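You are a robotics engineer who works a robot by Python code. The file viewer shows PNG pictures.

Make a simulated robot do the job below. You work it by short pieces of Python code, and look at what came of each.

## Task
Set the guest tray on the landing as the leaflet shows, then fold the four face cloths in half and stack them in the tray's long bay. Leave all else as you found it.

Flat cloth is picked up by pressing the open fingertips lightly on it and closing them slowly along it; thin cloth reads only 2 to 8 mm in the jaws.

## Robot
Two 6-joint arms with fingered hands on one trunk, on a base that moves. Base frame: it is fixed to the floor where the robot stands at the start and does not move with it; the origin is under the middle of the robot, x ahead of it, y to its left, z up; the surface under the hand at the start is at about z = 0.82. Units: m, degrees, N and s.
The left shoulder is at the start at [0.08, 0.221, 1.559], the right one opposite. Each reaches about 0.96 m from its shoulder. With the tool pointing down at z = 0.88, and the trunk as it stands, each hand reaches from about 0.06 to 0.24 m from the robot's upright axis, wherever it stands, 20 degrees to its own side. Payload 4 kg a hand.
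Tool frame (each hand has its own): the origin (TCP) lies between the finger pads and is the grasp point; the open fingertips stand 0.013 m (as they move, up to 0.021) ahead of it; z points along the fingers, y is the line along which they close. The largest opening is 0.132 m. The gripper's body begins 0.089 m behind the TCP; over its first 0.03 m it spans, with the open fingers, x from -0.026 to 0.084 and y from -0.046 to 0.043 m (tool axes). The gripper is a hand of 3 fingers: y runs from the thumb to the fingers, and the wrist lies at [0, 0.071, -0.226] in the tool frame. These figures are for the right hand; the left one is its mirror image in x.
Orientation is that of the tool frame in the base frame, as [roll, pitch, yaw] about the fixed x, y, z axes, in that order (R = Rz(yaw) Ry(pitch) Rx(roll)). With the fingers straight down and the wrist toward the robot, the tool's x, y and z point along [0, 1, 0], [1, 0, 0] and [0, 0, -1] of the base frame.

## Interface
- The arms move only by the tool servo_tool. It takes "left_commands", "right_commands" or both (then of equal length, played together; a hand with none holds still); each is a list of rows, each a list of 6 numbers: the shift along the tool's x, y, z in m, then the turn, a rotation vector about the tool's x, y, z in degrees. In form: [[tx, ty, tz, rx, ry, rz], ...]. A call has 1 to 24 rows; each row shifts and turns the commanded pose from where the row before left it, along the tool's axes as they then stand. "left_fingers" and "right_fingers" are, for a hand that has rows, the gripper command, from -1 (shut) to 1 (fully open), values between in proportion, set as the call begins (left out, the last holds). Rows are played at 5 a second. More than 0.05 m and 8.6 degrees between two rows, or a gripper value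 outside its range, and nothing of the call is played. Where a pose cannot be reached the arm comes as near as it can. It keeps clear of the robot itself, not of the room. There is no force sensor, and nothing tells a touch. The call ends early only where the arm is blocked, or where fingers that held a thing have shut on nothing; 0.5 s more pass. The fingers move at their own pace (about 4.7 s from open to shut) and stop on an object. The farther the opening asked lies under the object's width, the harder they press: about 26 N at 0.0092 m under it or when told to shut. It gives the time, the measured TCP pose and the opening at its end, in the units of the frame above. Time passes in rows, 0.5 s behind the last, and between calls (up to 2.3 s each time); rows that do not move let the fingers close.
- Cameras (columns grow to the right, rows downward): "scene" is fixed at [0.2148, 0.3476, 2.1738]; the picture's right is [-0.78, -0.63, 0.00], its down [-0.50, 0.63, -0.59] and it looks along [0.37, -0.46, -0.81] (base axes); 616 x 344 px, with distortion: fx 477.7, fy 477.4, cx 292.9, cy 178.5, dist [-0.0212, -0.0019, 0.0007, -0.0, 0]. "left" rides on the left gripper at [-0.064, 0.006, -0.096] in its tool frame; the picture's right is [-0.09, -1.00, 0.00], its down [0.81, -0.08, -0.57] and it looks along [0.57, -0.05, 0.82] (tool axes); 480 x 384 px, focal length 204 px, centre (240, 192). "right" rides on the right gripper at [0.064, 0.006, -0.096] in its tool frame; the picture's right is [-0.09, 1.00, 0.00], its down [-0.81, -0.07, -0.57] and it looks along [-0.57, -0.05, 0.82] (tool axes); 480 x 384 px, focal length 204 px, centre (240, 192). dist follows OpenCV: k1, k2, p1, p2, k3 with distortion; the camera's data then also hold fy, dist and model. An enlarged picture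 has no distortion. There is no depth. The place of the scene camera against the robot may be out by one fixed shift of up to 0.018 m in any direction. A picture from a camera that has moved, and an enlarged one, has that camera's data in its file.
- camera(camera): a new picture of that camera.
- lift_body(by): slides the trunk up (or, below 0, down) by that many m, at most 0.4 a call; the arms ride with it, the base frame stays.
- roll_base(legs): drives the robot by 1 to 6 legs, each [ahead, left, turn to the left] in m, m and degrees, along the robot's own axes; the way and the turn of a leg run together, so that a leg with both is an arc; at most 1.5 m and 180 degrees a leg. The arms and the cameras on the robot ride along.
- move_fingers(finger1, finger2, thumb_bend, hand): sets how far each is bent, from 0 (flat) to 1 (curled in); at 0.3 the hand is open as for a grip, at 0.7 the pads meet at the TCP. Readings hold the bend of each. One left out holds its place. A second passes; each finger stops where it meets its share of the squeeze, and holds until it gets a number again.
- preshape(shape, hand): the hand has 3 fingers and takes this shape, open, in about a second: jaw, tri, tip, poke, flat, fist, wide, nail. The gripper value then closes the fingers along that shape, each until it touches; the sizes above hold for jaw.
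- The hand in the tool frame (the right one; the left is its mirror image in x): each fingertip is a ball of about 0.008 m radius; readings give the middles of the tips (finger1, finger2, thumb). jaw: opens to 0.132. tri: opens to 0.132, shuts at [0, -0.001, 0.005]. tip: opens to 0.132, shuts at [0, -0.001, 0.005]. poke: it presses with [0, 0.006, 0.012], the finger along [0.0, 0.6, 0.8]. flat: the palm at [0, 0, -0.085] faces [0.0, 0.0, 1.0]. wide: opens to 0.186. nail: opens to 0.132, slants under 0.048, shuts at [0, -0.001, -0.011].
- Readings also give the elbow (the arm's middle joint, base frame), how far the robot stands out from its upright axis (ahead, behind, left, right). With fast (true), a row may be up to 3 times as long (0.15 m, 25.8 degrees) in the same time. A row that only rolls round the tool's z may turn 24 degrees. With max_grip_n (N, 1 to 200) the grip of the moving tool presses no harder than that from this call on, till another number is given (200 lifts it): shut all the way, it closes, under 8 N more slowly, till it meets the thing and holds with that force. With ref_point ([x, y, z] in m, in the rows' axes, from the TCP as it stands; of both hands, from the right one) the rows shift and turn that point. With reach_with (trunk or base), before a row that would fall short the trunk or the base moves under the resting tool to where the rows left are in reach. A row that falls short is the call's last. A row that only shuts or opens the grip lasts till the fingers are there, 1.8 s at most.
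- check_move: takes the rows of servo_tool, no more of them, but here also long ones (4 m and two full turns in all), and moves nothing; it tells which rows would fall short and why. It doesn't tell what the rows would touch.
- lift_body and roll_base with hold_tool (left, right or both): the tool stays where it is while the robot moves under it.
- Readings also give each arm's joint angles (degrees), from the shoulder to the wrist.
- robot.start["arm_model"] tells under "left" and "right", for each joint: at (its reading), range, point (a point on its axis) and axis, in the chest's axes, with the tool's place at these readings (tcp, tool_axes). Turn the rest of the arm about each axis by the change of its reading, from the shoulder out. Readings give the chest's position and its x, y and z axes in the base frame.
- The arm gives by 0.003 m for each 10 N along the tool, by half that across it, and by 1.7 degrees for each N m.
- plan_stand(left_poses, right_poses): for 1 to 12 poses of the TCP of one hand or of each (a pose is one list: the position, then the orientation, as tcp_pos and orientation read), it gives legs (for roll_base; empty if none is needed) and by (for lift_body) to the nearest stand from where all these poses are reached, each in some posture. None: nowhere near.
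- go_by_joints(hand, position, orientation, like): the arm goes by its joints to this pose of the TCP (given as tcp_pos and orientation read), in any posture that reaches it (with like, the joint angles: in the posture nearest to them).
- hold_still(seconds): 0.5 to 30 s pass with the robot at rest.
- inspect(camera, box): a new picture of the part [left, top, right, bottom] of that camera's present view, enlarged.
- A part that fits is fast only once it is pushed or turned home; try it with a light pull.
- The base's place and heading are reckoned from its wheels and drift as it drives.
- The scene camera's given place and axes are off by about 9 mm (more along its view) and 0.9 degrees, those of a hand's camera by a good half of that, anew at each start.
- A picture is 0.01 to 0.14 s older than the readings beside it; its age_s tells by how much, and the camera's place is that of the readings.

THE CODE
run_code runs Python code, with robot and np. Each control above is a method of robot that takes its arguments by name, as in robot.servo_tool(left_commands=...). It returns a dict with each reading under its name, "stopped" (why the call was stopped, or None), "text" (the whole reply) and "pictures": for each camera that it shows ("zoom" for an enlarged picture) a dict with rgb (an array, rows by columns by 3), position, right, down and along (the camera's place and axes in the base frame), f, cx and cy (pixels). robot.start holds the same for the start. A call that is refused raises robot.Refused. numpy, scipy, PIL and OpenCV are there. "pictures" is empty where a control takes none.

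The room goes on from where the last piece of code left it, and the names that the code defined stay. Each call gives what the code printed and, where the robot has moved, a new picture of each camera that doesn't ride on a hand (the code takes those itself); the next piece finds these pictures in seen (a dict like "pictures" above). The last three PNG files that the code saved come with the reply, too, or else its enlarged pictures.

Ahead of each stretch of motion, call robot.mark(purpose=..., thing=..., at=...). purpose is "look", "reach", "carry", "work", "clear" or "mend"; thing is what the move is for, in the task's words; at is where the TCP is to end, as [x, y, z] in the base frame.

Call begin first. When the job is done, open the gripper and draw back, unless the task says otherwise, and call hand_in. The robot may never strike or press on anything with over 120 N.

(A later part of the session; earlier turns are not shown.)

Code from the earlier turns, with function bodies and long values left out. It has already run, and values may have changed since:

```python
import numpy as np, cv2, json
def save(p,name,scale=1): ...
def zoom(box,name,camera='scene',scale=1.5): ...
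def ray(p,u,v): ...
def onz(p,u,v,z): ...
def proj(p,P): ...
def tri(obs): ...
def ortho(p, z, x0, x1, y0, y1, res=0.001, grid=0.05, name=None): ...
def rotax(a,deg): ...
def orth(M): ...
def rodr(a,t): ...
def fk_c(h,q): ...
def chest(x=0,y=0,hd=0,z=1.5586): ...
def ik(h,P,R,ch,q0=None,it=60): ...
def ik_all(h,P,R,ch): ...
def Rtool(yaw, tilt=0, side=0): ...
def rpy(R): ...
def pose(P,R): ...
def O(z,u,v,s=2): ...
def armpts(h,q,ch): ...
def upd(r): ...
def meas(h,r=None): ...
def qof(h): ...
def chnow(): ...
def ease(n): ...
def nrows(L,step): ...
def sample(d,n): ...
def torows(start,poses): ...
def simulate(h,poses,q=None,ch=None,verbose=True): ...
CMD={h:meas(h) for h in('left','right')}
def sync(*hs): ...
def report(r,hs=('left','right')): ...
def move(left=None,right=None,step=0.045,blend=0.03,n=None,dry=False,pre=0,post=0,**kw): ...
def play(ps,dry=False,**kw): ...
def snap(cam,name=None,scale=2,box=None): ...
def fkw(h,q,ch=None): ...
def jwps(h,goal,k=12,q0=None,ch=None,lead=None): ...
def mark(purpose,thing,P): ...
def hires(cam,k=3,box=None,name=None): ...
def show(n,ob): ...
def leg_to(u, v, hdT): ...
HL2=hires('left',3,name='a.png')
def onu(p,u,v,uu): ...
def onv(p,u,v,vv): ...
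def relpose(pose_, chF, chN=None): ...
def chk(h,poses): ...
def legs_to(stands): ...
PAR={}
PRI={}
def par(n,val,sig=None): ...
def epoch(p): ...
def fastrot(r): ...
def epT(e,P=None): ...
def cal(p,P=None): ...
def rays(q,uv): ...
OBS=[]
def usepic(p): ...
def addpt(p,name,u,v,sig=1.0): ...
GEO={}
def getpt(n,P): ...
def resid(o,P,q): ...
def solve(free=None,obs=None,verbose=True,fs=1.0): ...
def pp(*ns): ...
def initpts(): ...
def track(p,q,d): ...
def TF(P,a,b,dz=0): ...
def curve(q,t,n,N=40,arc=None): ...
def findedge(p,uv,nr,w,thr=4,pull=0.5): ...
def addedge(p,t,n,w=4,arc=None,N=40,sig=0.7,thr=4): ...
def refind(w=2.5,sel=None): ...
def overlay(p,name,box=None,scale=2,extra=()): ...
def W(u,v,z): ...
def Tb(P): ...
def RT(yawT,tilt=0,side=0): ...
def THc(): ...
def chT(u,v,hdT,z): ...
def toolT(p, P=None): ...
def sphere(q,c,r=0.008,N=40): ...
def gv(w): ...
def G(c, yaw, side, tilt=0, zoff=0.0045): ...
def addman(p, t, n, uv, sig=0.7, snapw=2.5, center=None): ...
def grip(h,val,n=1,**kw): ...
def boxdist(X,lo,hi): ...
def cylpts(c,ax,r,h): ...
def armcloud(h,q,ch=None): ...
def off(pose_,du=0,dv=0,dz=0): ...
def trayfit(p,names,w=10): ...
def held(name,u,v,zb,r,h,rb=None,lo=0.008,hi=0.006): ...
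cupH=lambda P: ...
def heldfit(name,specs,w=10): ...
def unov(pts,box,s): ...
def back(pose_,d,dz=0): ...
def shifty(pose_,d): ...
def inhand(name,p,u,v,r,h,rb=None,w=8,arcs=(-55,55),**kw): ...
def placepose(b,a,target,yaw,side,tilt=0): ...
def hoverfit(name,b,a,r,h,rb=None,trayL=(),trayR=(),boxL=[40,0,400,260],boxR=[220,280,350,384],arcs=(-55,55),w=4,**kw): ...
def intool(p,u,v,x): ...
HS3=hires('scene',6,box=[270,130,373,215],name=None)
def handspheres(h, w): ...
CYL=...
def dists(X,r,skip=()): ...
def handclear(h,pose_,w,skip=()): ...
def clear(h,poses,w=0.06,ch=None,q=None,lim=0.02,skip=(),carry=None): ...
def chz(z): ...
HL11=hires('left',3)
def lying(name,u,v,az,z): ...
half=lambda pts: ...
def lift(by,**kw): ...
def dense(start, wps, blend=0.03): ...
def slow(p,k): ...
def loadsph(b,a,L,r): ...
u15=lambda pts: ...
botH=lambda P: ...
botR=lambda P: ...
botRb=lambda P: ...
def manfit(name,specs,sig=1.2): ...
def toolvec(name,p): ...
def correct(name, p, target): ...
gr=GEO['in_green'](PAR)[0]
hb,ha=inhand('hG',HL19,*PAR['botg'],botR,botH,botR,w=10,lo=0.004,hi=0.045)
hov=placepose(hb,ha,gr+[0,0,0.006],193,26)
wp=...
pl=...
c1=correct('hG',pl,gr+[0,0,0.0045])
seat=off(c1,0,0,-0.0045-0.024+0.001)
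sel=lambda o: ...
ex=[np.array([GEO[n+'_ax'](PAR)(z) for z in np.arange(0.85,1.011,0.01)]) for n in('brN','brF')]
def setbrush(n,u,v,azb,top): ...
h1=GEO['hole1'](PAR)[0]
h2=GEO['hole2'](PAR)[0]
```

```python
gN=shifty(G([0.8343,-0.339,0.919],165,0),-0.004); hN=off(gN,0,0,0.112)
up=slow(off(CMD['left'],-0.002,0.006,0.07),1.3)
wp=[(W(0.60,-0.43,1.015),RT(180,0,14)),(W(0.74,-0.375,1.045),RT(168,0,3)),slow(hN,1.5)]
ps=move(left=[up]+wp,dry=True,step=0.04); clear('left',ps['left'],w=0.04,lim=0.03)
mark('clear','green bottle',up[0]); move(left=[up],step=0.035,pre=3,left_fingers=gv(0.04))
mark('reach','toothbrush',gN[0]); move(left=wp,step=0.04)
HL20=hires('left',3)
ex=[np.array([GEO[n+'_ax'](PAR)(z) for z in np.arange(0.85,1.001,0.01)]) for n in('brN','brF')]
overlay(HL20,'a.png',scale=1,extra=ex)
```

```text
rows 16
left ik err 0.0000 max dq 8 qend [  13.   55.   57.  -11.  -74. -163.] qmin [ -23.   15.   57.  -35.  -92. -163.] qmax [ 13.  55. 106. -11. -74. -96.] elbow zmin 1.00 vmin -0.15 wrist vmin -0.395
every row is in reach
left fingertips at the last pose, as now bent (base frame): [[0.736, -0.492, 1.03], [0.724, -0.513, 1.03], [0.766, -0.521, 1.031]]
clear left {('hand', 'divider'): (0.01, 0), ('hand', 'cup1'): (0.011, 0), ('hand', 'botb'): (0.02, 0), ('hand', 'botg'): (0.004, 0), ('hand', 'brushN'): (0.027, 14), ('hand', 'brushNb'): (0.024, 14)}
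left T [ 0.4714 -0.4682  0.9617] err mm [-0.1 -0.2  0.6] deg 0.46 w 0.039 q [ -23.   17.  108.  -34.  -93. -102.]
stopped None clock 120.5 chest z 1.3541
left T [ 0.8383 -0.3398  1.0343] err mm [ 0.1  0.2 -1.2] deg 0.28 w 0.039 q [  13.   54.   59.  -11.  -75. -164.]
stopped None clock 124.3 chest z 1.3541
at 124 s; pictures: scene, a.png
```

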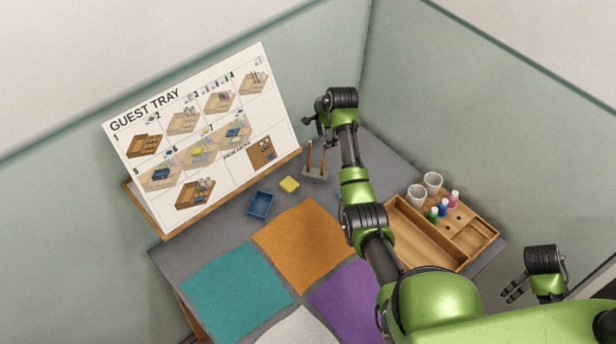

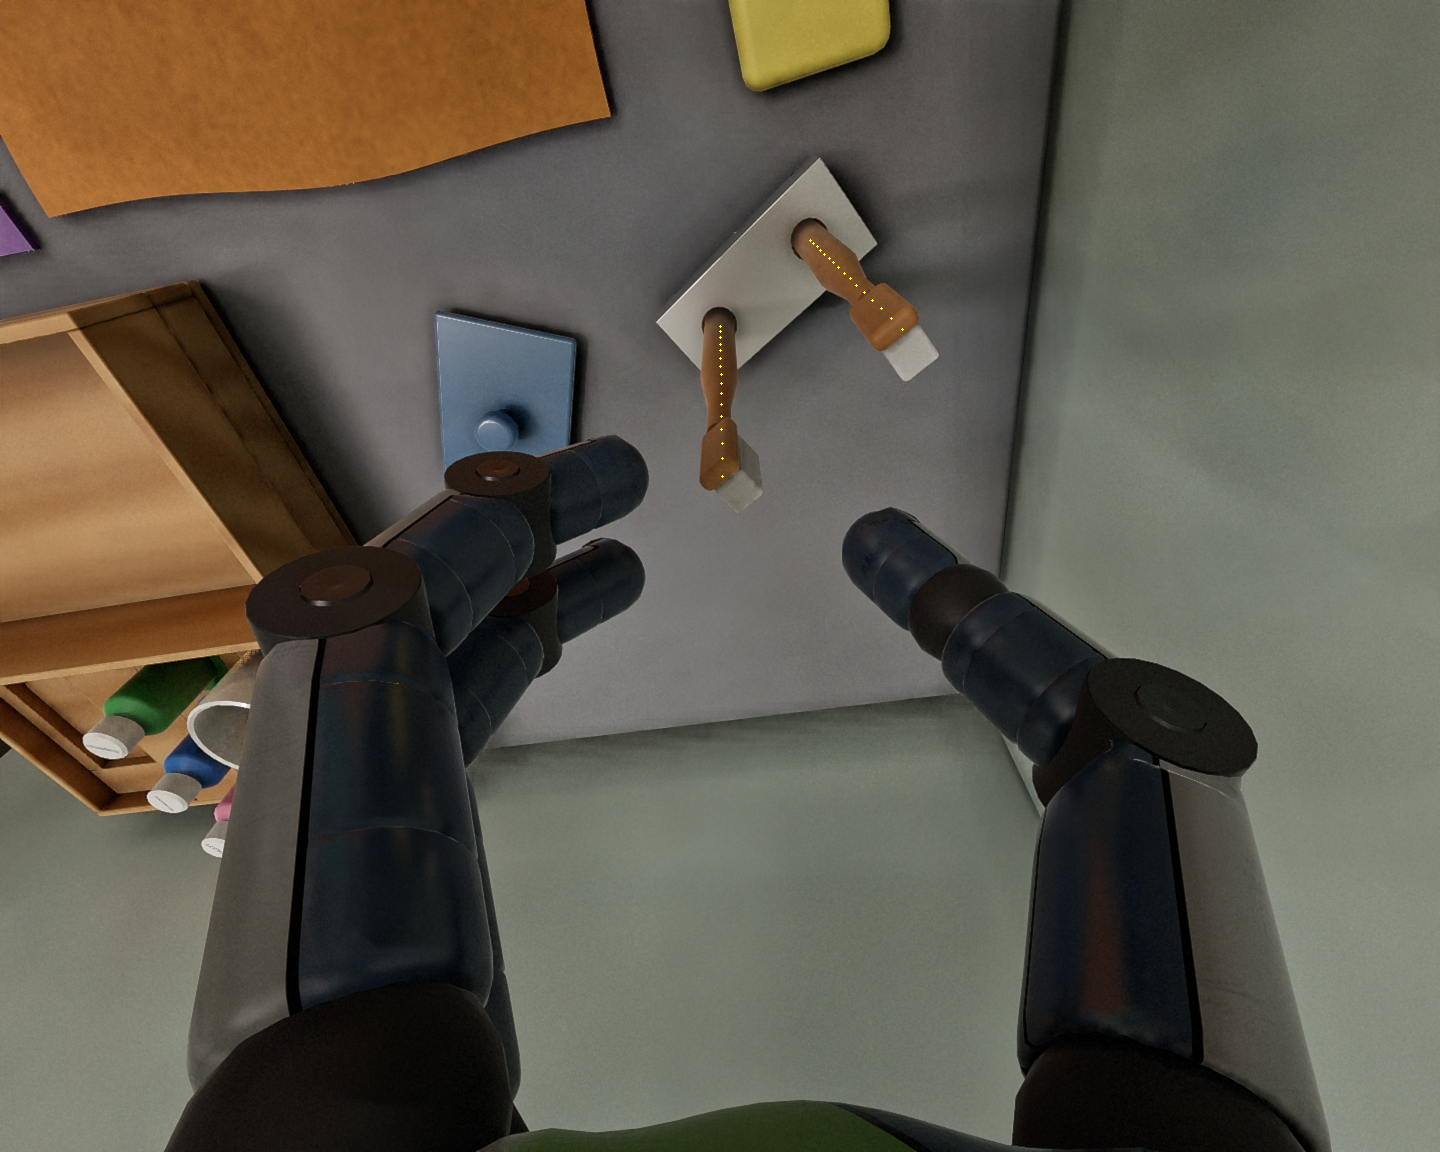

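```python
move(left=[off(gN,0,0,0.001)],step=0.02)
HL21=hires('left',3,box=[130,40,360,384]); overlay(HL21,'b.png',scale=1,extra=ex)
grip('left',-1,max_grip_n=6)
HL22=hires('left',3,box=[130,40,360,384]); overlay(HL22,'a.png',scale=1,extra=ex)
```

```text
left T [ 0.8379 -0.3405  0.9229] err mm [-0.3 -0.5 -1.6] deg 0.36 w 0.039 q [  13.   50.   48.  -13.  -60. -160.]
stopped None clock 126.2 chest z 1.3541
left T [ 0.8378 -0.3399  0.9236] err mm [-0.4  0.1 -0.9] deg 0.36 w 0.0036 q [  13.   50.   48.  -13.  -60. -160.]
stopped None clock 128.0 chest z 1.3541
[[-0.0122, 0.0119, 0.005], [0.0117, 0.0101, 0.0054], [-0.0005, -0.0065, 0.0039]] [0.69, 0.68, 0.71]
at 128 s; pictures: scene, b.png, a.png
```

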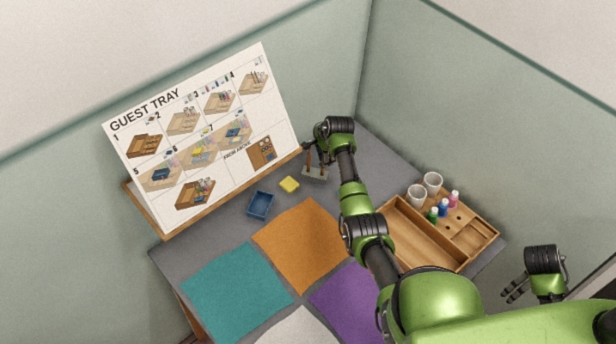

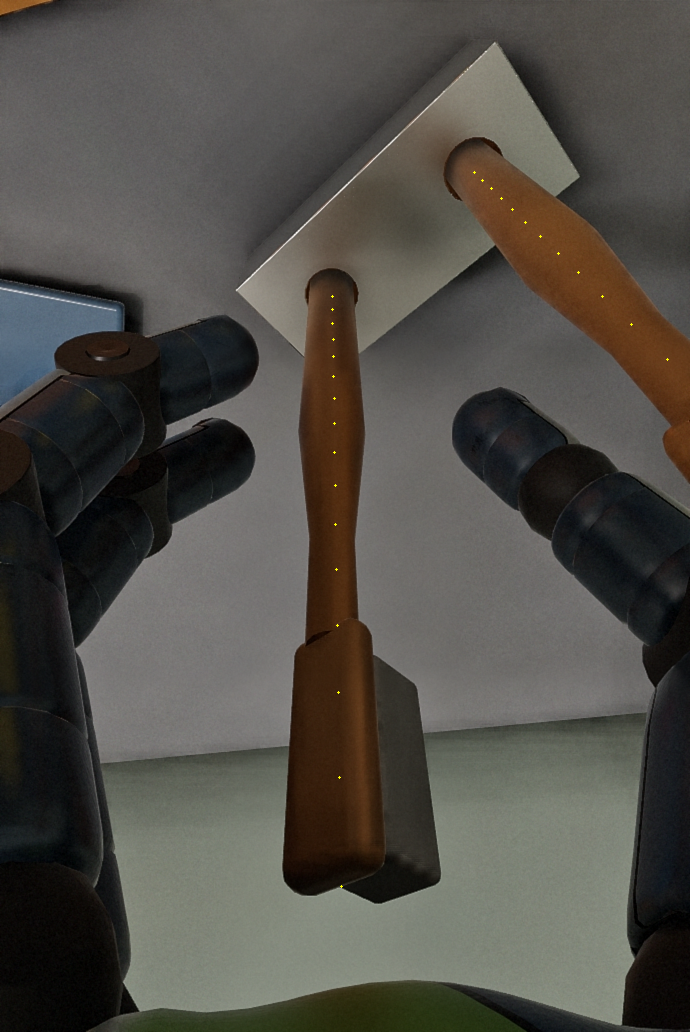

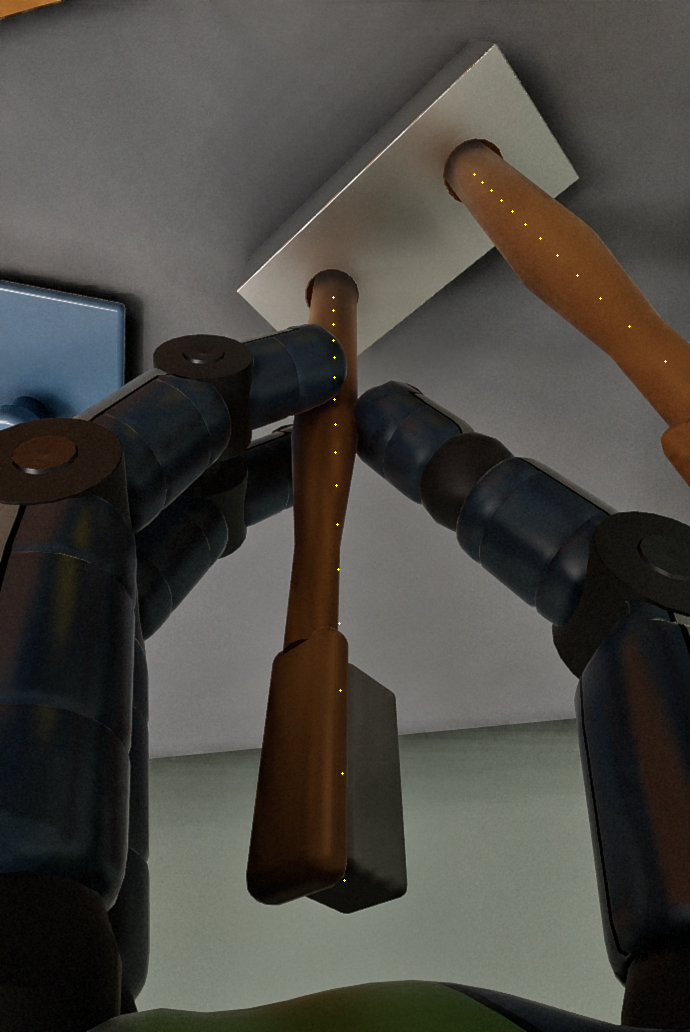

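```python
mark('carry','toothbrush',W(h2[0],h2[1],0.93))
move(left=[slow(off(CMD['left'],0,0,0.03),1.6),off(CMD['left'],0,0,0.06)],step=0.02)
HL23=hires('left',6,box=[190,80,290,300]); save(HL23,'a.png',1)
HS7=hires('scene',6,box=[270,115,373,195]); save(HS7,'b.png',2)
```

```text
left T [ 0.8384 -0.3398  0.9835] err mm [ 0.2  0.3 -1. ] deg 0.36 w 0.0036 q [  13.   51.   55.  -12.  -68. -162.]
stopped None clock 129.6 chest z 1.3541
at 130 s; pictures: scene, a.png, b.png
```

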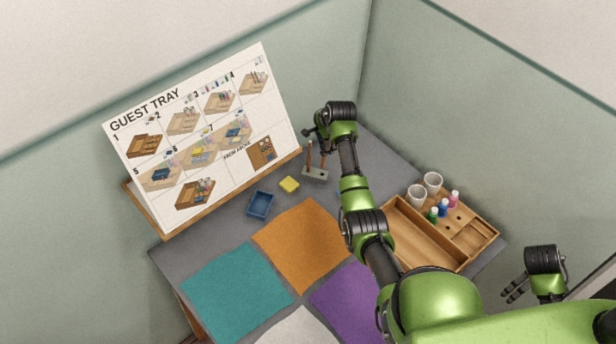

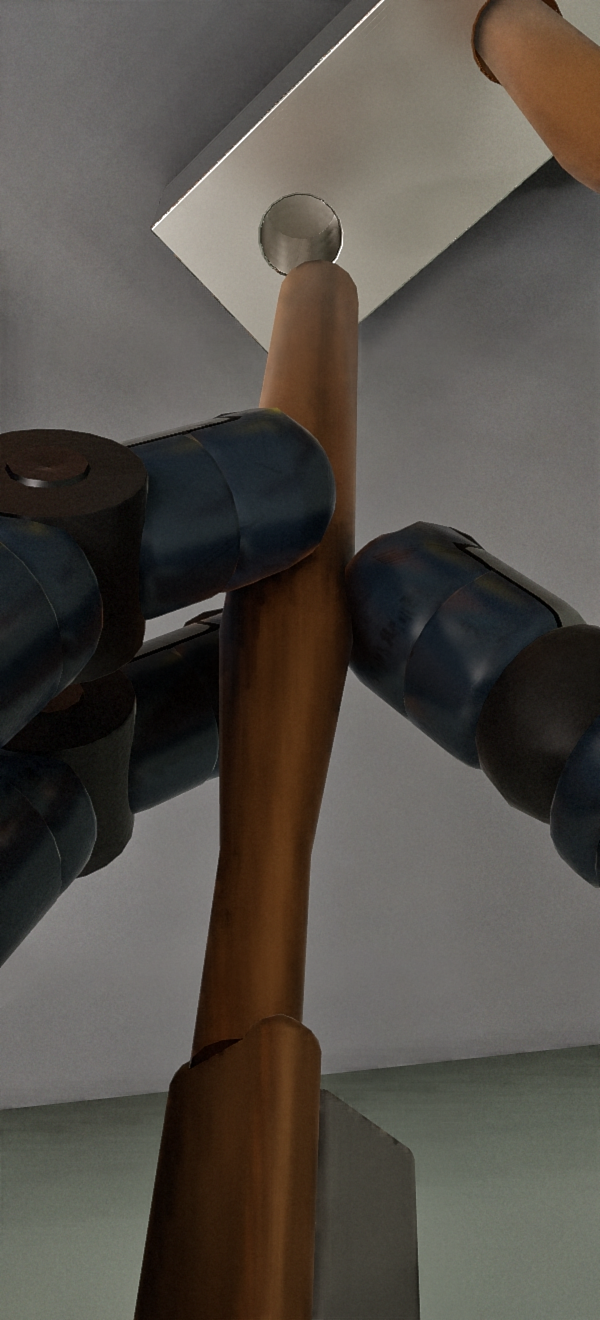

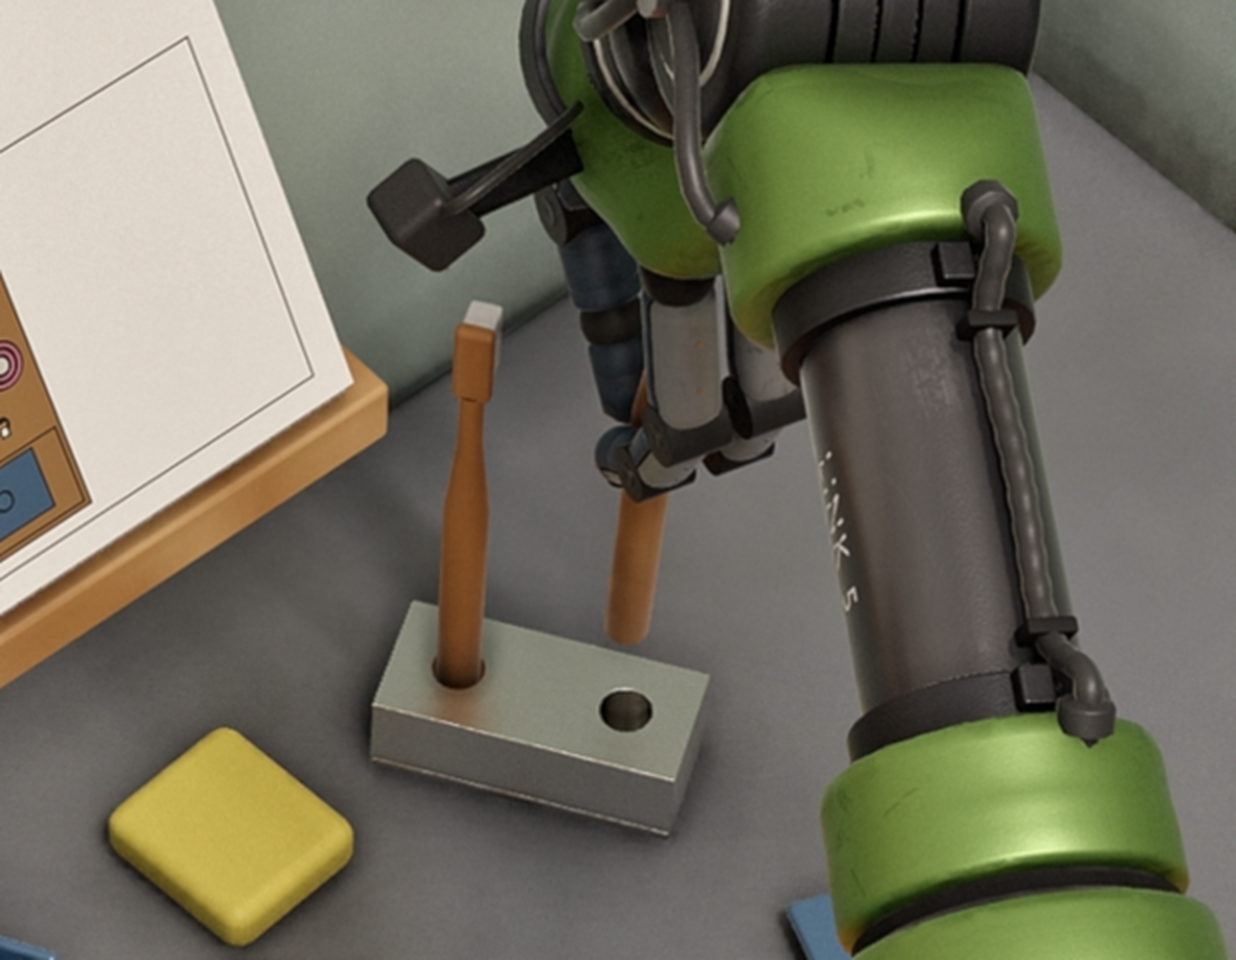

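```python
brR=lambda P:P['brr'][0]; brH=lambda P:np.array(0.1)
held('hN',0.837,-0.339,0.884,brR,brH,brR,lo=0.004,hi=0.01)
manfit('hN',[(HL23,1,'cyl','_cyl',[(279,295),(270,350),(261,405),(358,300),(357,380),(356,470),(355,540),(222,620)]),(HL23,1,'circ','_bot',[(290,272),(305,263),(320,261),(338,265),(352,278)]),
(HS7,2,'cyl','_cyl',[(607,615),(613,555),(620,497),(648,628),(657,565),(666,500)]),(HS7,2,'circ','_bot',[(612,639),(626,645),(641,641)])])
hb,ha=toolvec('hN',HL23); print(hb,ha); OBS[:]=[o for o in OBS if not o['n'].startswith('hN')]
for k in('brushN','brushNb'): CYL.pop(k,None)
hov=placepose(hb,ha,h2+[0,0,0.006],185,0); load=loadsph(hb,ha,0.09,0.0064)
wp=[off(CMD['left'],-0.06,-0.012,0.03),(W(0.55,-0.385,1.022),RT(178,0,2)),off(hov,-0.005,0.11,0.058),off(hov,-0.002,0.012,0.04),slow(hov,2)]
ps=move(left=wp,dry=True,step=0.036,blend=0.025); clear('left',ps['left'],w=0.005,lim=0.025,carry=load)
```

```text
iters 4 bad []
hN [0.8368, -0.3386, 0.8861, -0.0436, 0.0061] sd [0.1, 0.3, 0.8, 2.6, 8.0]
[-0.00071586  0.00128719  0.09743485] [ 0.00522203  0.04887074 -0.99879146]
rows 19
left ik err 0.0000 max dq 9 qend [ -31.   41.   70.  -37. -101. -110.] qmin [ -31.   28.   59.  -40. -114. -162.] qmax [  12.   50.  105.  -12.  -71. -110.] elbow zmin 1.04 vmin -0.24 wrist vmin -0.560
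every row is in reach
left fingertips at the last pose, as now bent (base frame): [[0.289, -0.622, 0.955], [0.286, -0.646, 0.955], [0.305, -0.637, 0.955]]
clear left {('load', 'divider'): (0.022, 12), ('load', 'deck'): (0.003, 18), ('drum', 'wallR'): (0.025, 18)}
at 130 s; pictures: scene
```

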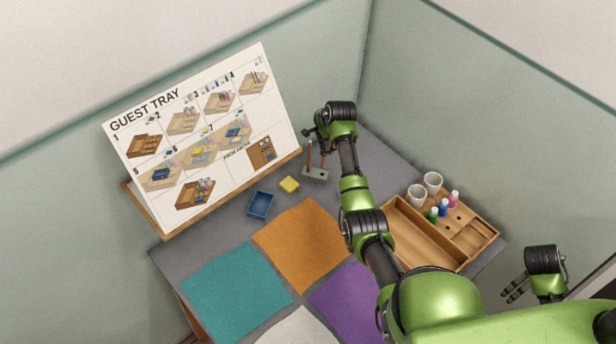

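```python
def lean(p,side): return p[0],p[1]@rotax([0,1,0],side)
wp=[off(CMD['left'],-0.06,-0.012,0.03),(W(0.55,-0.385,1.022),RT(176,0,9)),lean(off(hov,-0.005,0.11,0.058),7),off(hov,-0.002,0.012,0.04),slow(hov,2)]
ps=move(left=wp,dry=True,step=0.036,blend=0.025); clear('left',ps['left'],w=0.005,lim=0.025,carry=load)
move(left=wp,step=0.036,blend=0.025)
def hoverfit(name,b,a,r,h,rb=None,trayL=(),trayR=(),boxL=[40,0,400,260],boxR=[220,280,350,384],arcs=(-55,55),w=4,kl=3,sl=1.3,**kw):
    pl=hires('left',kl,box=boxL); pr=hires('right',6,box=boxR)
    trayfit(pl,trayL,w=2*kl); trayfit(pr,trayR,w=6)
    sel=lambda o:o['p'] is pl or o['p'] is pr; ks=['pp_left_%s'%pl['clock'],'pp_right_%s'%pr['clock']]
    solve(ks,[o for o in OBS if sel(o)],verbose=False); refind(2.5,sel); solve(ks,[o for o in OBS if sel(o)])
    o,R=toolT(pl); B_=o+R@b; aw=R@a; PAR.pop(name,None); held(name,*B_,r,h,rb,**kw); PAR[name][3:]=aw[:2]/aw[2]; PRI[name]=(PAR[name].copy(),np.array([0.003,0.003,0.002,0.03,0.03])); print('predicted',PAR[name].round(4))
    heldfit(name,[(pl,'cyl','_cyl',None),(pr,'cyl','_cyl',None),(pl,'circ','_bot',arcs),(pr,'circ','_bot',arcs)],w=w)
    pp(name,*ks); overlay(pl,'a.png',scale=sl); overlay(pr,'b.png',scale=1.5); return pl,pr
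pl,pr=hoverfit('hN',hb,ha,brR,brH,brR,trayL=[('hole2',(-100,100)),'hole1'],trayR=[('out_blue',(-70,70)),('out_pink',(-60,20)),('out_green',(-100,100)),'hole1',('hole2',(-110,110))],boxL=[180,30,300,200],boxR=[220,270,350,384],w=10,kl=6,sl=1,lo=0.004,hi=0.04)
print('offset',(h2-PAR['hN'][:3]).round(4))
```

```text
rows 19
left ik err 0.0000 max dq 11 qend [ -31.   41.   70.  -37. -101. -110.] qmin [ -31.   25.   59.  -39. -111. -162.] qmax [  12.   50.  110.  -12.  -71. -110.] elbow zmin 1.03 vmin -0.24 wrist vmin -0.560
every row is in reach
left fingertips at the last pose, as now bent (base frame): [[0.289, -0.622, 0.955], [0.286, -0.646, 0.955], [0.305, -0.636, 0.955]]
clear left {('load', 'botg'): (0.02, 11), ('load', 'divider'): (0.024, 12), ('load', 'deck'): (0.003, 18), ('drum', 'wallR'): (0.025, 18)}
left T [ 0.4253 -0.5559  0.9591] err mm [-0.   0.2  1.1] deg 0.29 w 0.0036 q [ -30.   41.   72.  -37. -102. -111.]
stopped None clock 134.5 chest z 1.3541
iters 5 bad []
predicted [ 0.4195 -0.5559  0.8621  0.0033 -0.0014]
iters 5 bad []
hN [0.4197, -0.5563, 0.8612, 0.0016, 0.0061] sd [0.1, 0.1, 0.1, 2.2, 2.7]
pp_left_134.5 [0.0005, 0.0002, 0.0003, 0.0, -0.0003, 0.0001] sd [0.2, 0.2, 0.3, 0.8, 0.8, 0.7]
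pp_right_134.5 [0.0, -0.0001, 0.0, 0.0006, -0.0002, -0.0001] sd [0.4, 0.3, 0.3, 0.6, 0.6, 0.7]
offset [-0.0004 -0.0001 -0.0065]
at 135 s; pictures: scene, a.png, b.png
```

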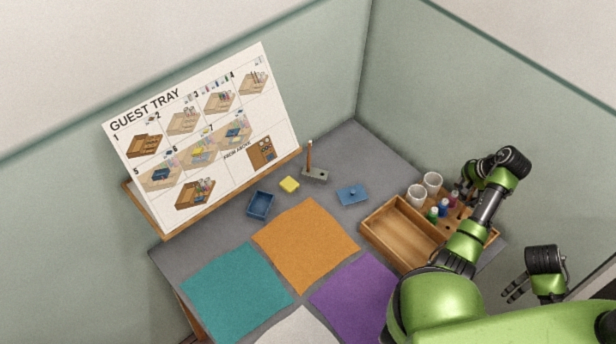

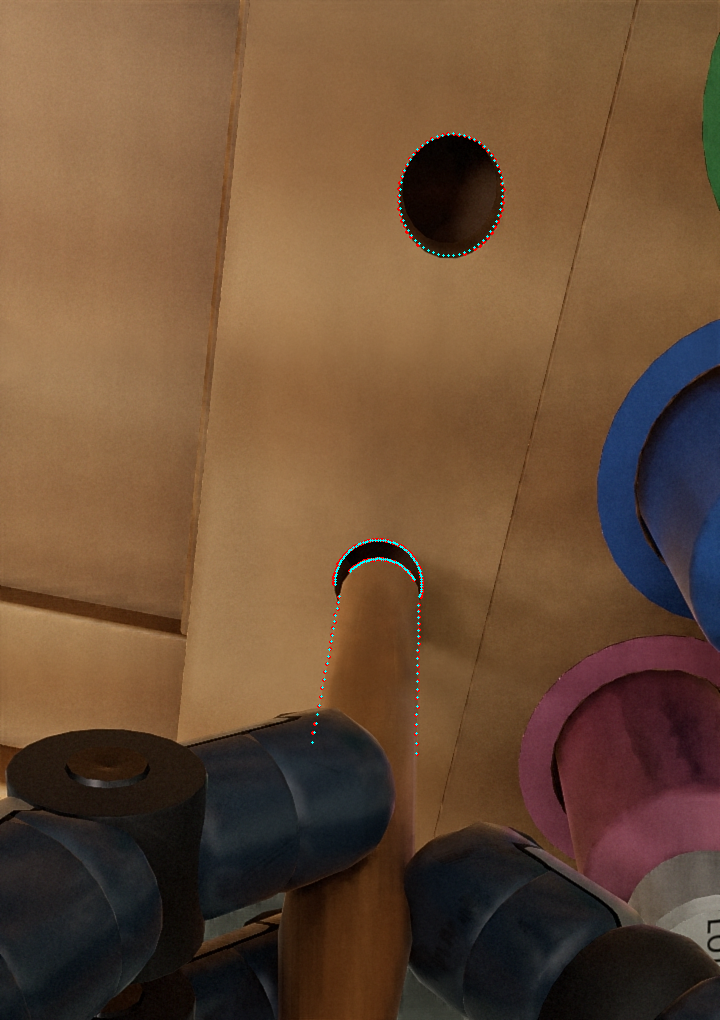

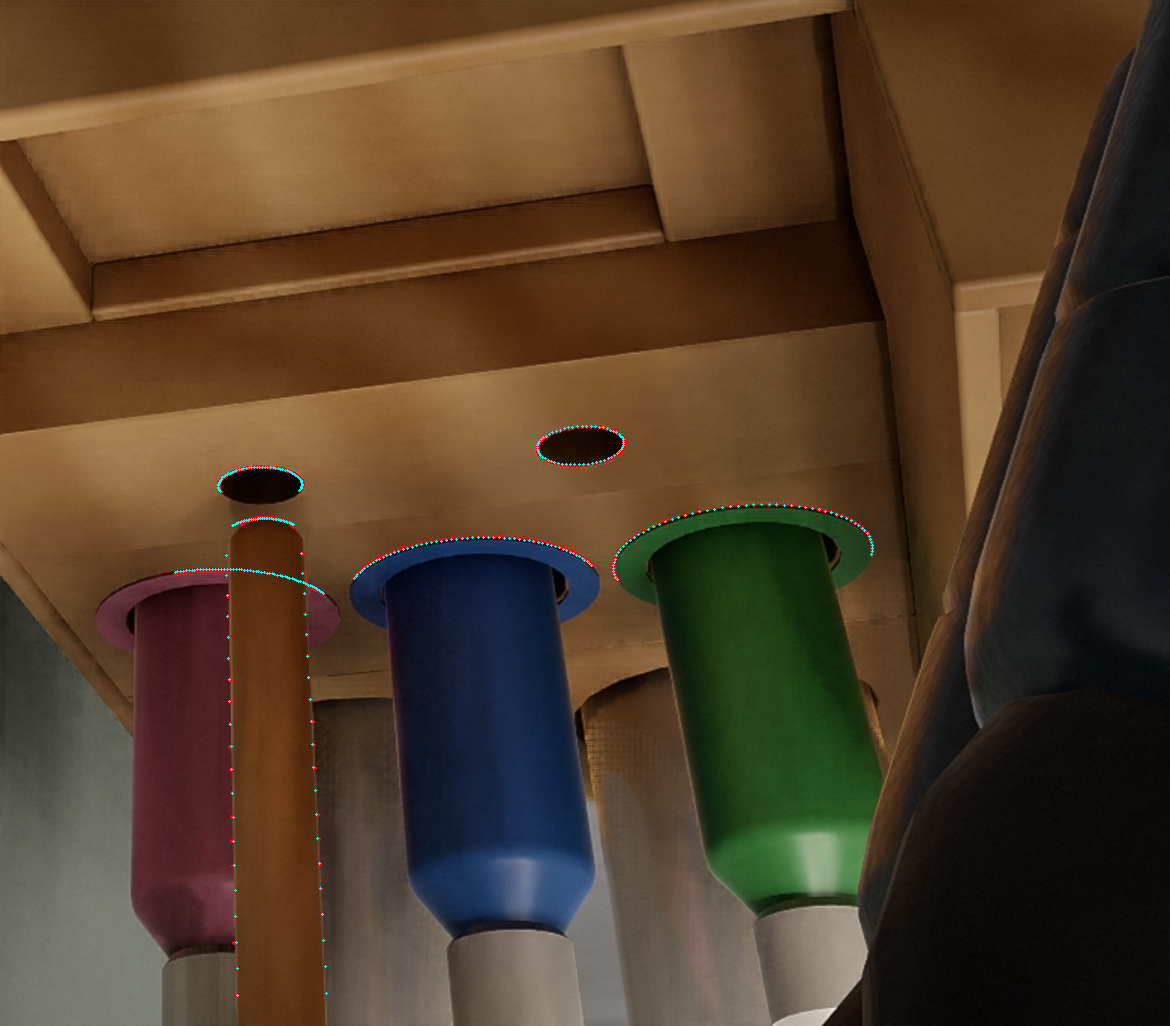

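```python
c1=correct('hN',pl,h2+[0,0,0.0035]); seat=off(c1,0,0,-0.0035-0.0232); OBS[:]=[o for o in OBS if not o['n'].startswith('hN')]
move(left=[slow(c1,1.3),seat],step=0.007,blend=0.002)
a=snap('left','a.png',2,[150,60,350,384]); b=snap('right','b.png',2,[220,290,340,384])
```

```text
left T [ 0.4252 -0.5565  0.9296] err mm [0.4 0.2 1.3] deg 0.45 w 0.0036 q [ -30.   40.   69.  -37.  -99. -108.]
stopped None clock 136.2 chest z 1.3541
at 136 s; pictures: scene, a.png, b.png
```

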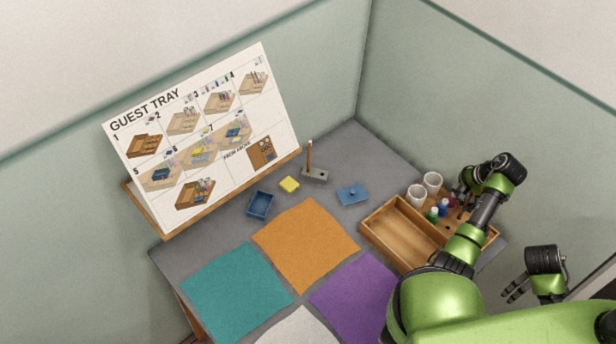

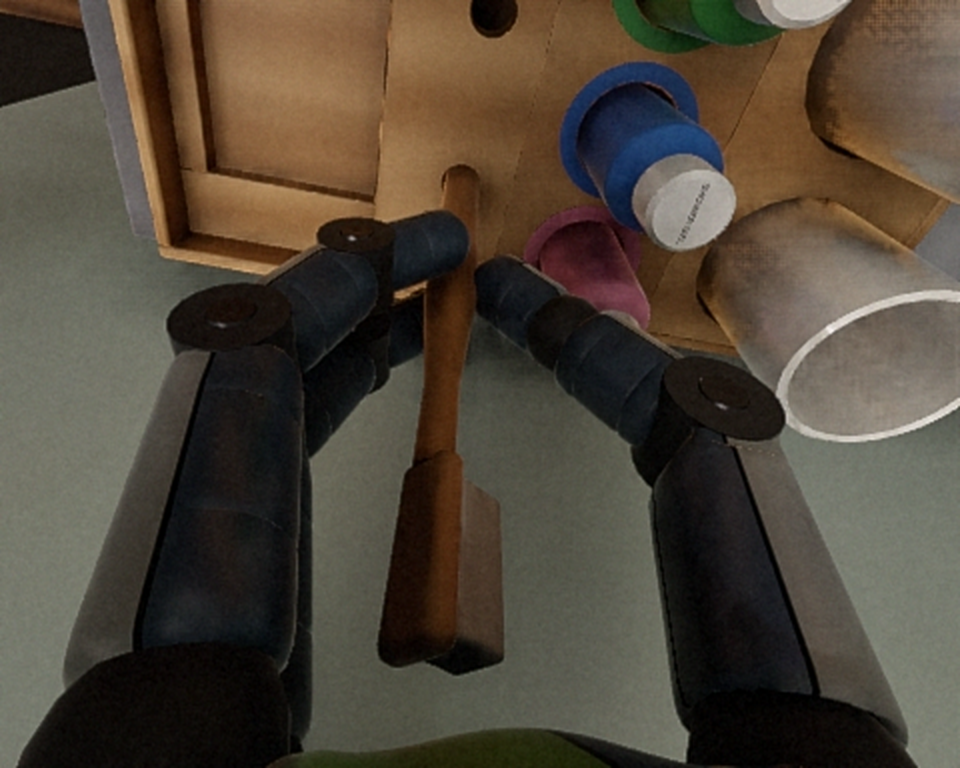

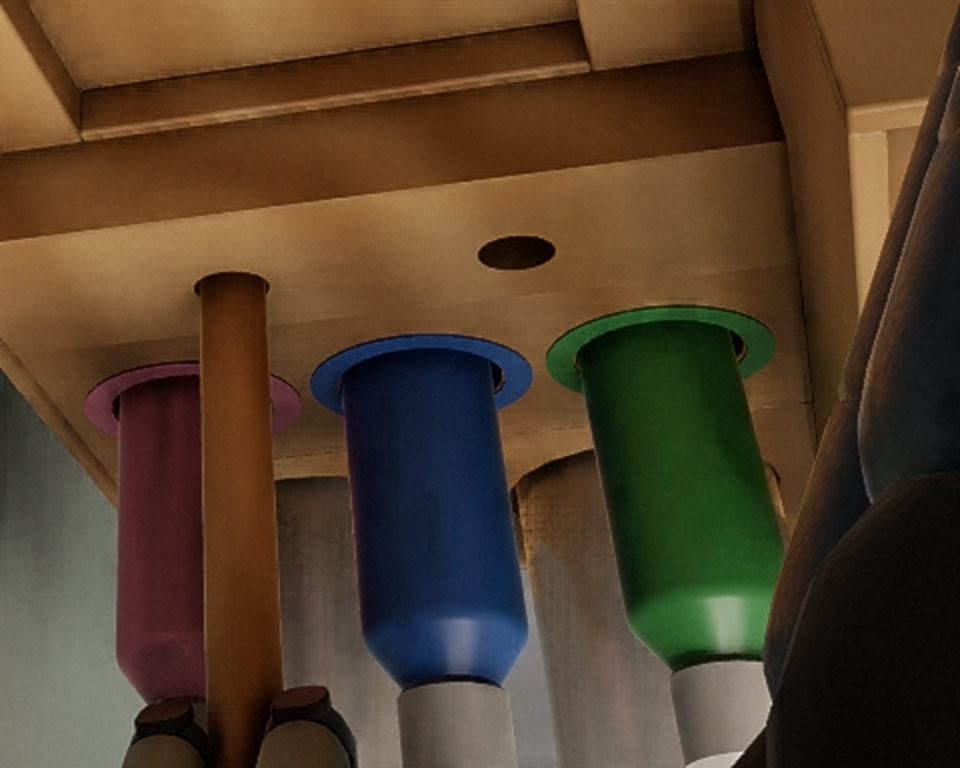

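```python
setbrush('brush2',h2[0],h2[1],-38,1.007)
gF=shifty(G([0.8767,-0.312,0.920],166,0),-0.0055); hF=off(gF,0,0,0.112)
wp=[slow(off(CMD['left'],0,0.004,0.022),1.8),slow(off(CMD['left'],-0.002,0.07,0.045),1.3),(W(0.56,-0.39,1.01),RT(176,0,8)),(W(0.78,-0.335,1.048),RT(168,0,2)),slow(hF,1.4),slow(gF,2)]
ps=move(left=wp,dry=True,step=0.04,pre=5); clear('left',ps['left'],w=0.038,lim=0.03)
mark('clear','toothbrush',wp[1][0]); move(left=wp[:2],step=0.035,pre=5,left_fingers=gv(0.038))
mark('reach','toothbrush',gF[0]); move(left=wp[2:],step=0.04)
HL24=hires('left',3,box=[130,40,360,384]); overlay(HL24,'b.png',scale=1,extra=ex)
s=snap('scene','a.png',2,[392,160,494,250])
```

```text
rows 29
left ik err 0.0000 max dq 9 qend [  17.   60.   29.  -12.  -50. -161.] qmin [ -31.   26.   29.  -39. -108. -165.] qmax [  17.   60.  106.  -10.  -50. -108.] elbow zmin 1.03 vmin -0.23 wrist vmin -0.562
clear left {('drum', 'wallR'): (0.024, 0), ('hand', 'botp'): (0.006, 0), ('hand', 'botb'): (0.007, 4), ('hand', 'brush2'): (0.006, 6), ('hand', 'brush2b'): (0.006, 0), ('hand', 'brushF'): (0.008, 28), ('hand', 'brushFb'): (0.008, 28), ('hand', 'shelf'): (0.029, 22)}
left T [ 0.4236 -0.4864  0.9744] err mm [0.8 0.4 1.1] deg 0.20 w 0.0372 q [ -29.   32.   91.  -39. -109. -119.]
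stopped None clock 139.3 chest z 1.3541
left T [ 0.8821 -0.3125  0.924 ] err mm [ 0.   0.8 -0.5] deg 0.54 w 0.0372 q [  17.   58.   33.  -11.  -52. -162.]
stopped None clock 145.0 chest z 1.3541
at 145 s; pictures: scene, b.png, a.png
```

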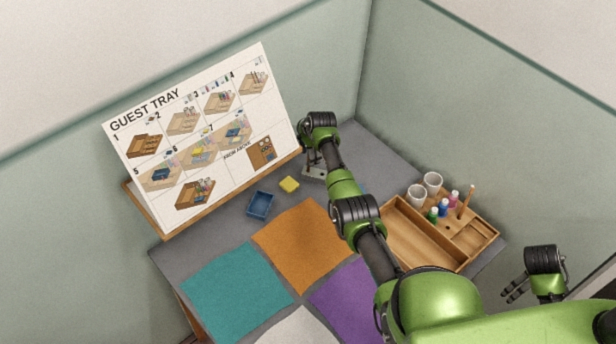

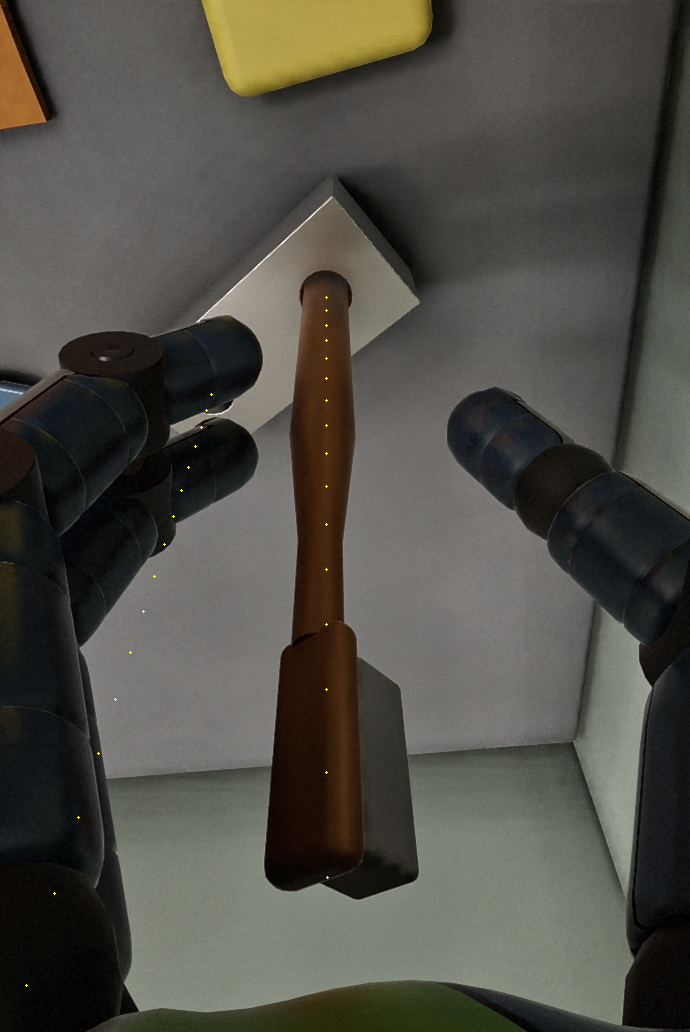

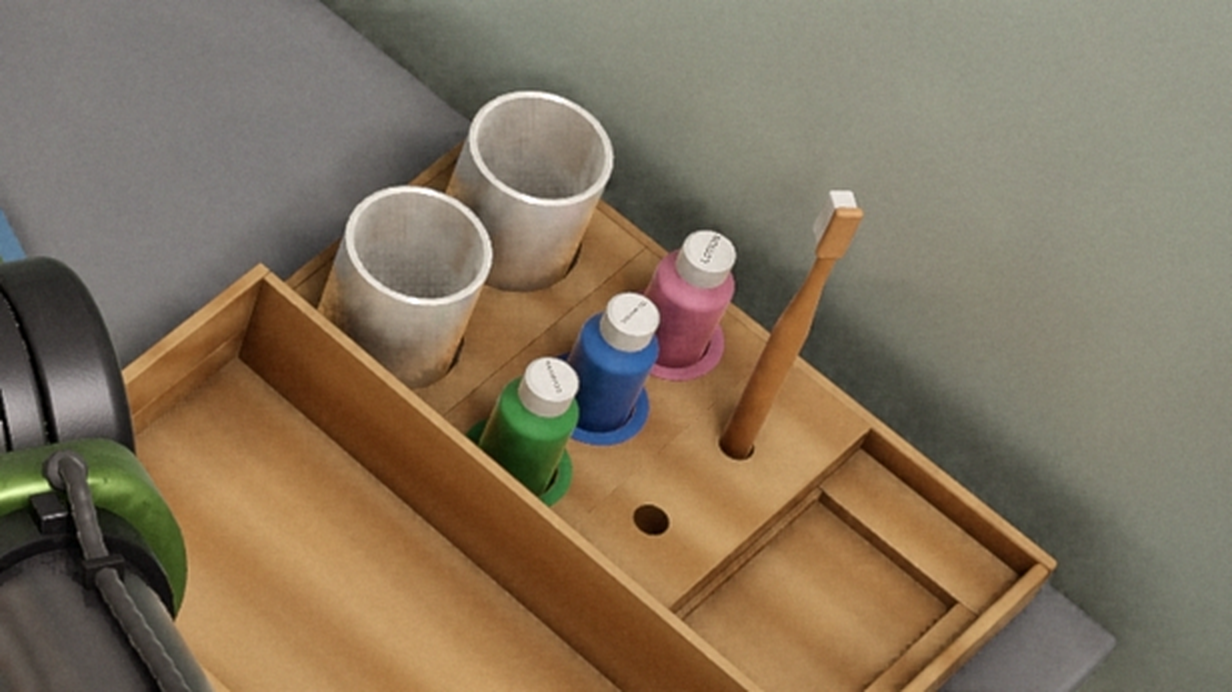

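```python
grip('left',-1,max_grip_n=6)
mark('carry','toothbrush',W(h1[0],h1[1],0.93))
move(left=[slow(off(CMD['left'],0,0,0.03),1.6),off(CMD['left'],0,0,0.06)],step=0.02)
HL25=hires('left',6,box=[190,80,290,300]); HS8=hires('scene',6,box=[270,115,373,195])
o,R=toolT(HL25); B_=o+R@hb; aw=R@ha; PAR.pop('hF',None); held('hF',*B_,brR,brH,brR,lo=0.004,hi=0.045); PAR['hF'][3:]=aw[:2]/aw[2]
overlay(HL25,'a.png',scale=1,extra=[('cyl','hF_cyl'),('circ','hF_bot')]); overlay(HS8,'b.png',[130,150,430,450],3,extra=[('cyl','hF_cyl'),('circ','hF_bot')])
```

```text
left T [ 0.8819 -0.3128  0.9235] err mm [-0.1  0.6 -1. ] deg 0.54 w 0.0033 q [  17.   58.   33.  -11.  -52. -162.]
stopped None clock 147.1 chest z 1.3541
[[-0.0127, 0.0112, 0.0047], [0.0119, 0.0064, 0.0042], [-0.0002, -0.0089, 0.0027]] [0.68, 0.71, 0.69]
left T [ 0.8818 -0.3126  0.9841] err mm [-0.3  0.7 -0.4] deg 0.44 w 0.0027 q [  17.   58.   44.  -10.  -62. -164.]
stopped None clock 148.6 chest z 1.3541
at 149 s; pictures: scene, a.png, b.png
```

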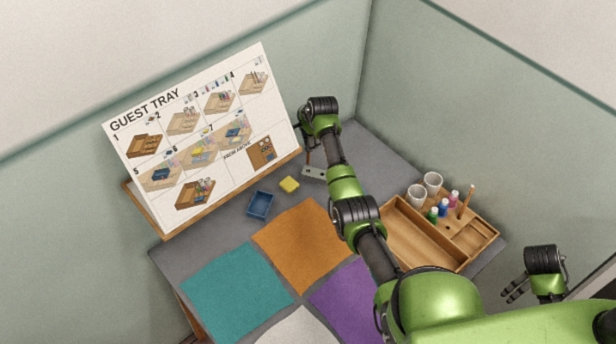

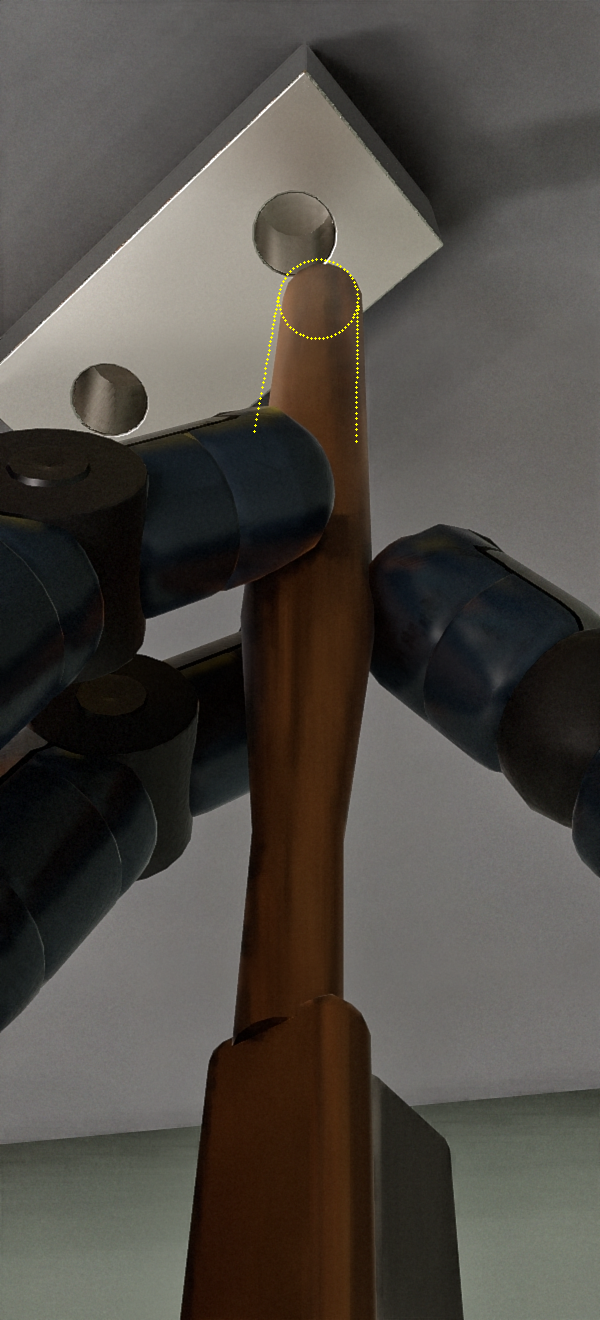

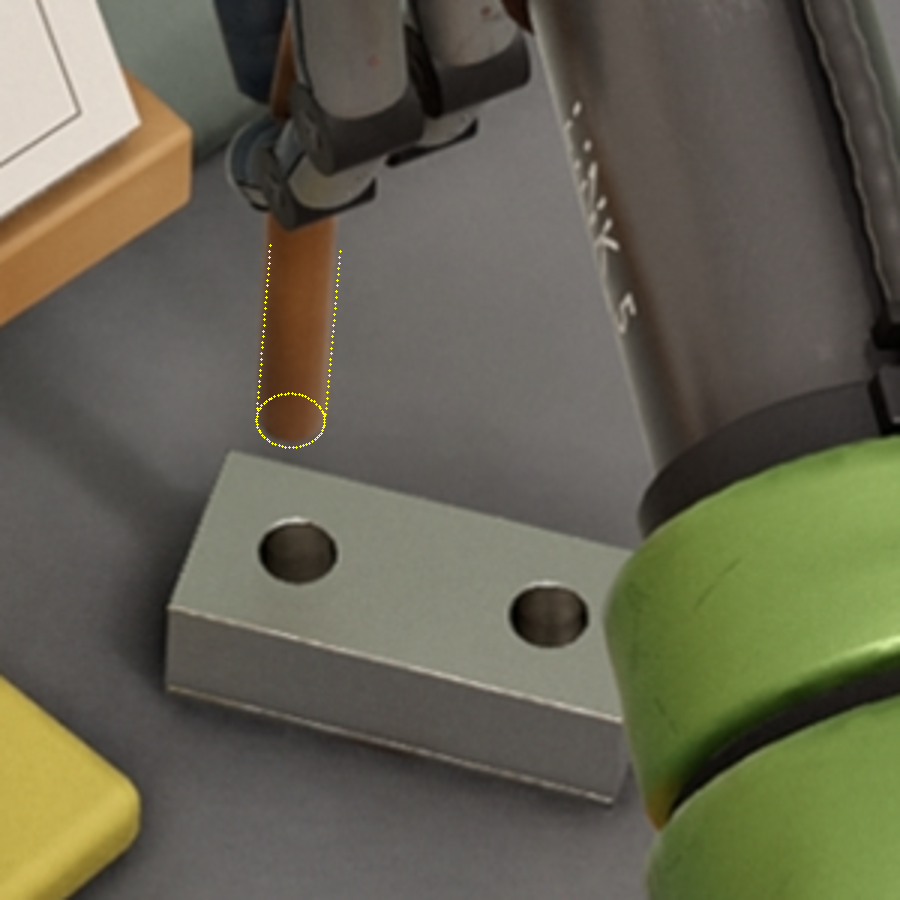

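```python
manfit('hF',[(HL25,1,'cyl','_cyl',[(282,298),(276,350),(270,395),(362,300),(365,380),(368,470),(371,545),(243,620)]),(HL25,1,'circ','_bot',[(293,274),(308,265),(323,263),(341,267),(355,280)])]+[(HS8,1,'cyl','_cyl',unov([(258,410),(264,320),(268,230),(324,415),(329,320),(335,230)],[130,150],3)),(HS8,1,'circ','_bot',unov([(268,440),(291,448),(312,442)],[130,150],3))])
hb,ha=toolvec('hF',HL25); print(hb,ha); OBS[:]=[o for o in OBS if not o['n'].startswith('hF')]
for k in('brushF','brushFb'): CYL.pop(k,None)
hov=placepose(hb,ha,h1+[0,0,0.006],186,0); load=loadsph(hb,ha,0.09,0.0064)
wp=[off(CMD['left'],-0.06,-0.012,0.03),(W(0.55,-0.365,1.022),RT(174,0,9)),lean(off(hov,-0.005,0.075,0.058),7),off(hov,-0.002,0.008,0.05),slow(hov,2)]
ps=move(left=wp,dry=True,step=0.034,blend=0.025); clear('left',ps['left'],w=0.005,lim=0.025,carry=load)
```

```text
iters 4 bad []
hF [0.8805, -0.3126, 0.8861, -0.025, 0.0183] sd [0.1, 0.3, 0.8, 2.3, 8.4]
[-0.00018943  0.00070243  0.09805133] [-0.00656353  0.03388528 -0.99940418]
rows 21
left ik err 0.0001 max dq 10 qend [ -30.   33.   84.  -40. -106. -115.] qmin [ -30.   23.   48.  -41. -113. -164.] qmax [  16.   56.  114.  -11.  -65. -115.] elbow zmin 1.02 vmin -0.21 wrist vmin -0.509
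every row is in reach
left fingertips at the last pose, as now bent (base frame): [[0.298, -0.567, 0.955], [0.302, -0.592, 0.955], [0.317, -0.582, 0.956]]
clear left {('load', 'divider'): (0.021, 15), ('load', 'deck'): (0.003, 20)}
at 149 s; pictures: scene
```

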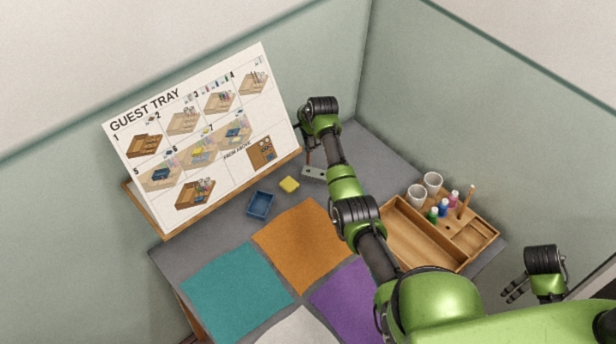

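```python
wp=[off(CMD['left'],-0.06,-0.012,0.03),(W(0.55,-0.365,1.022),RT(172,0,11)),lean(off(hov,-0.005,0.075,0.058),11),lean(off(hov,-0.002,0.010,0.05),4),slow(hov,2)]
move(left=wp,step=0.034,blend=0.025)
pl,pr=hoverfit('hF',hb,ha,brR,brH,brR,trayL=[('hole1',(-100,100))],trayR=[('out_blue',(-70,70)),('out_green',(0,100)),('hole1',(-110,110)),('hole2',(-70,70))],boxL=[180,30,300,200],boxR=[220,270,350,384],w=10,kl=6,sl=1,lo=0.004,hi=0.04)
print('offset',(h1-PAR['hF'][:3]).round(4))
```

```text
left T [ 0.4231 -0.501   0.9597] err mm [-0.1 -0.2  1. ] deg 0.43 w 0.0027 q [ -30.   33.   85.  -39. -107. -115.]
stopped None clock 154.0 chest z 1.3541
iters 4 bad []
predicted [ 0.4188 -0.4999  0.8616  0.0049 -0.0053]
iters 4 bad []
hF [0.4183, -0.5012, 0.8617, 0.0009, 0.0162] sd [0.1, 0.1, 0.1, 2.2, 2.5]
pp_left_154.0 [0.0003, 0.0002, -0.0001, 0.0001, -0.0001, 0.0] sd [0.2, 0.2, 0.5, 0.8, 0.8, 0.8]
pp_right_154.0 [-0.0002, -0.0, 0.0001, 0.0, -0.0006, -0.0] sd [0.4, 0.3, 0.3, 0.7, 0.6, 0.7]
offset [ 0.0008  0.0008 -0.0069]
at 154 s; pictures: scene, a.png, b.png
```

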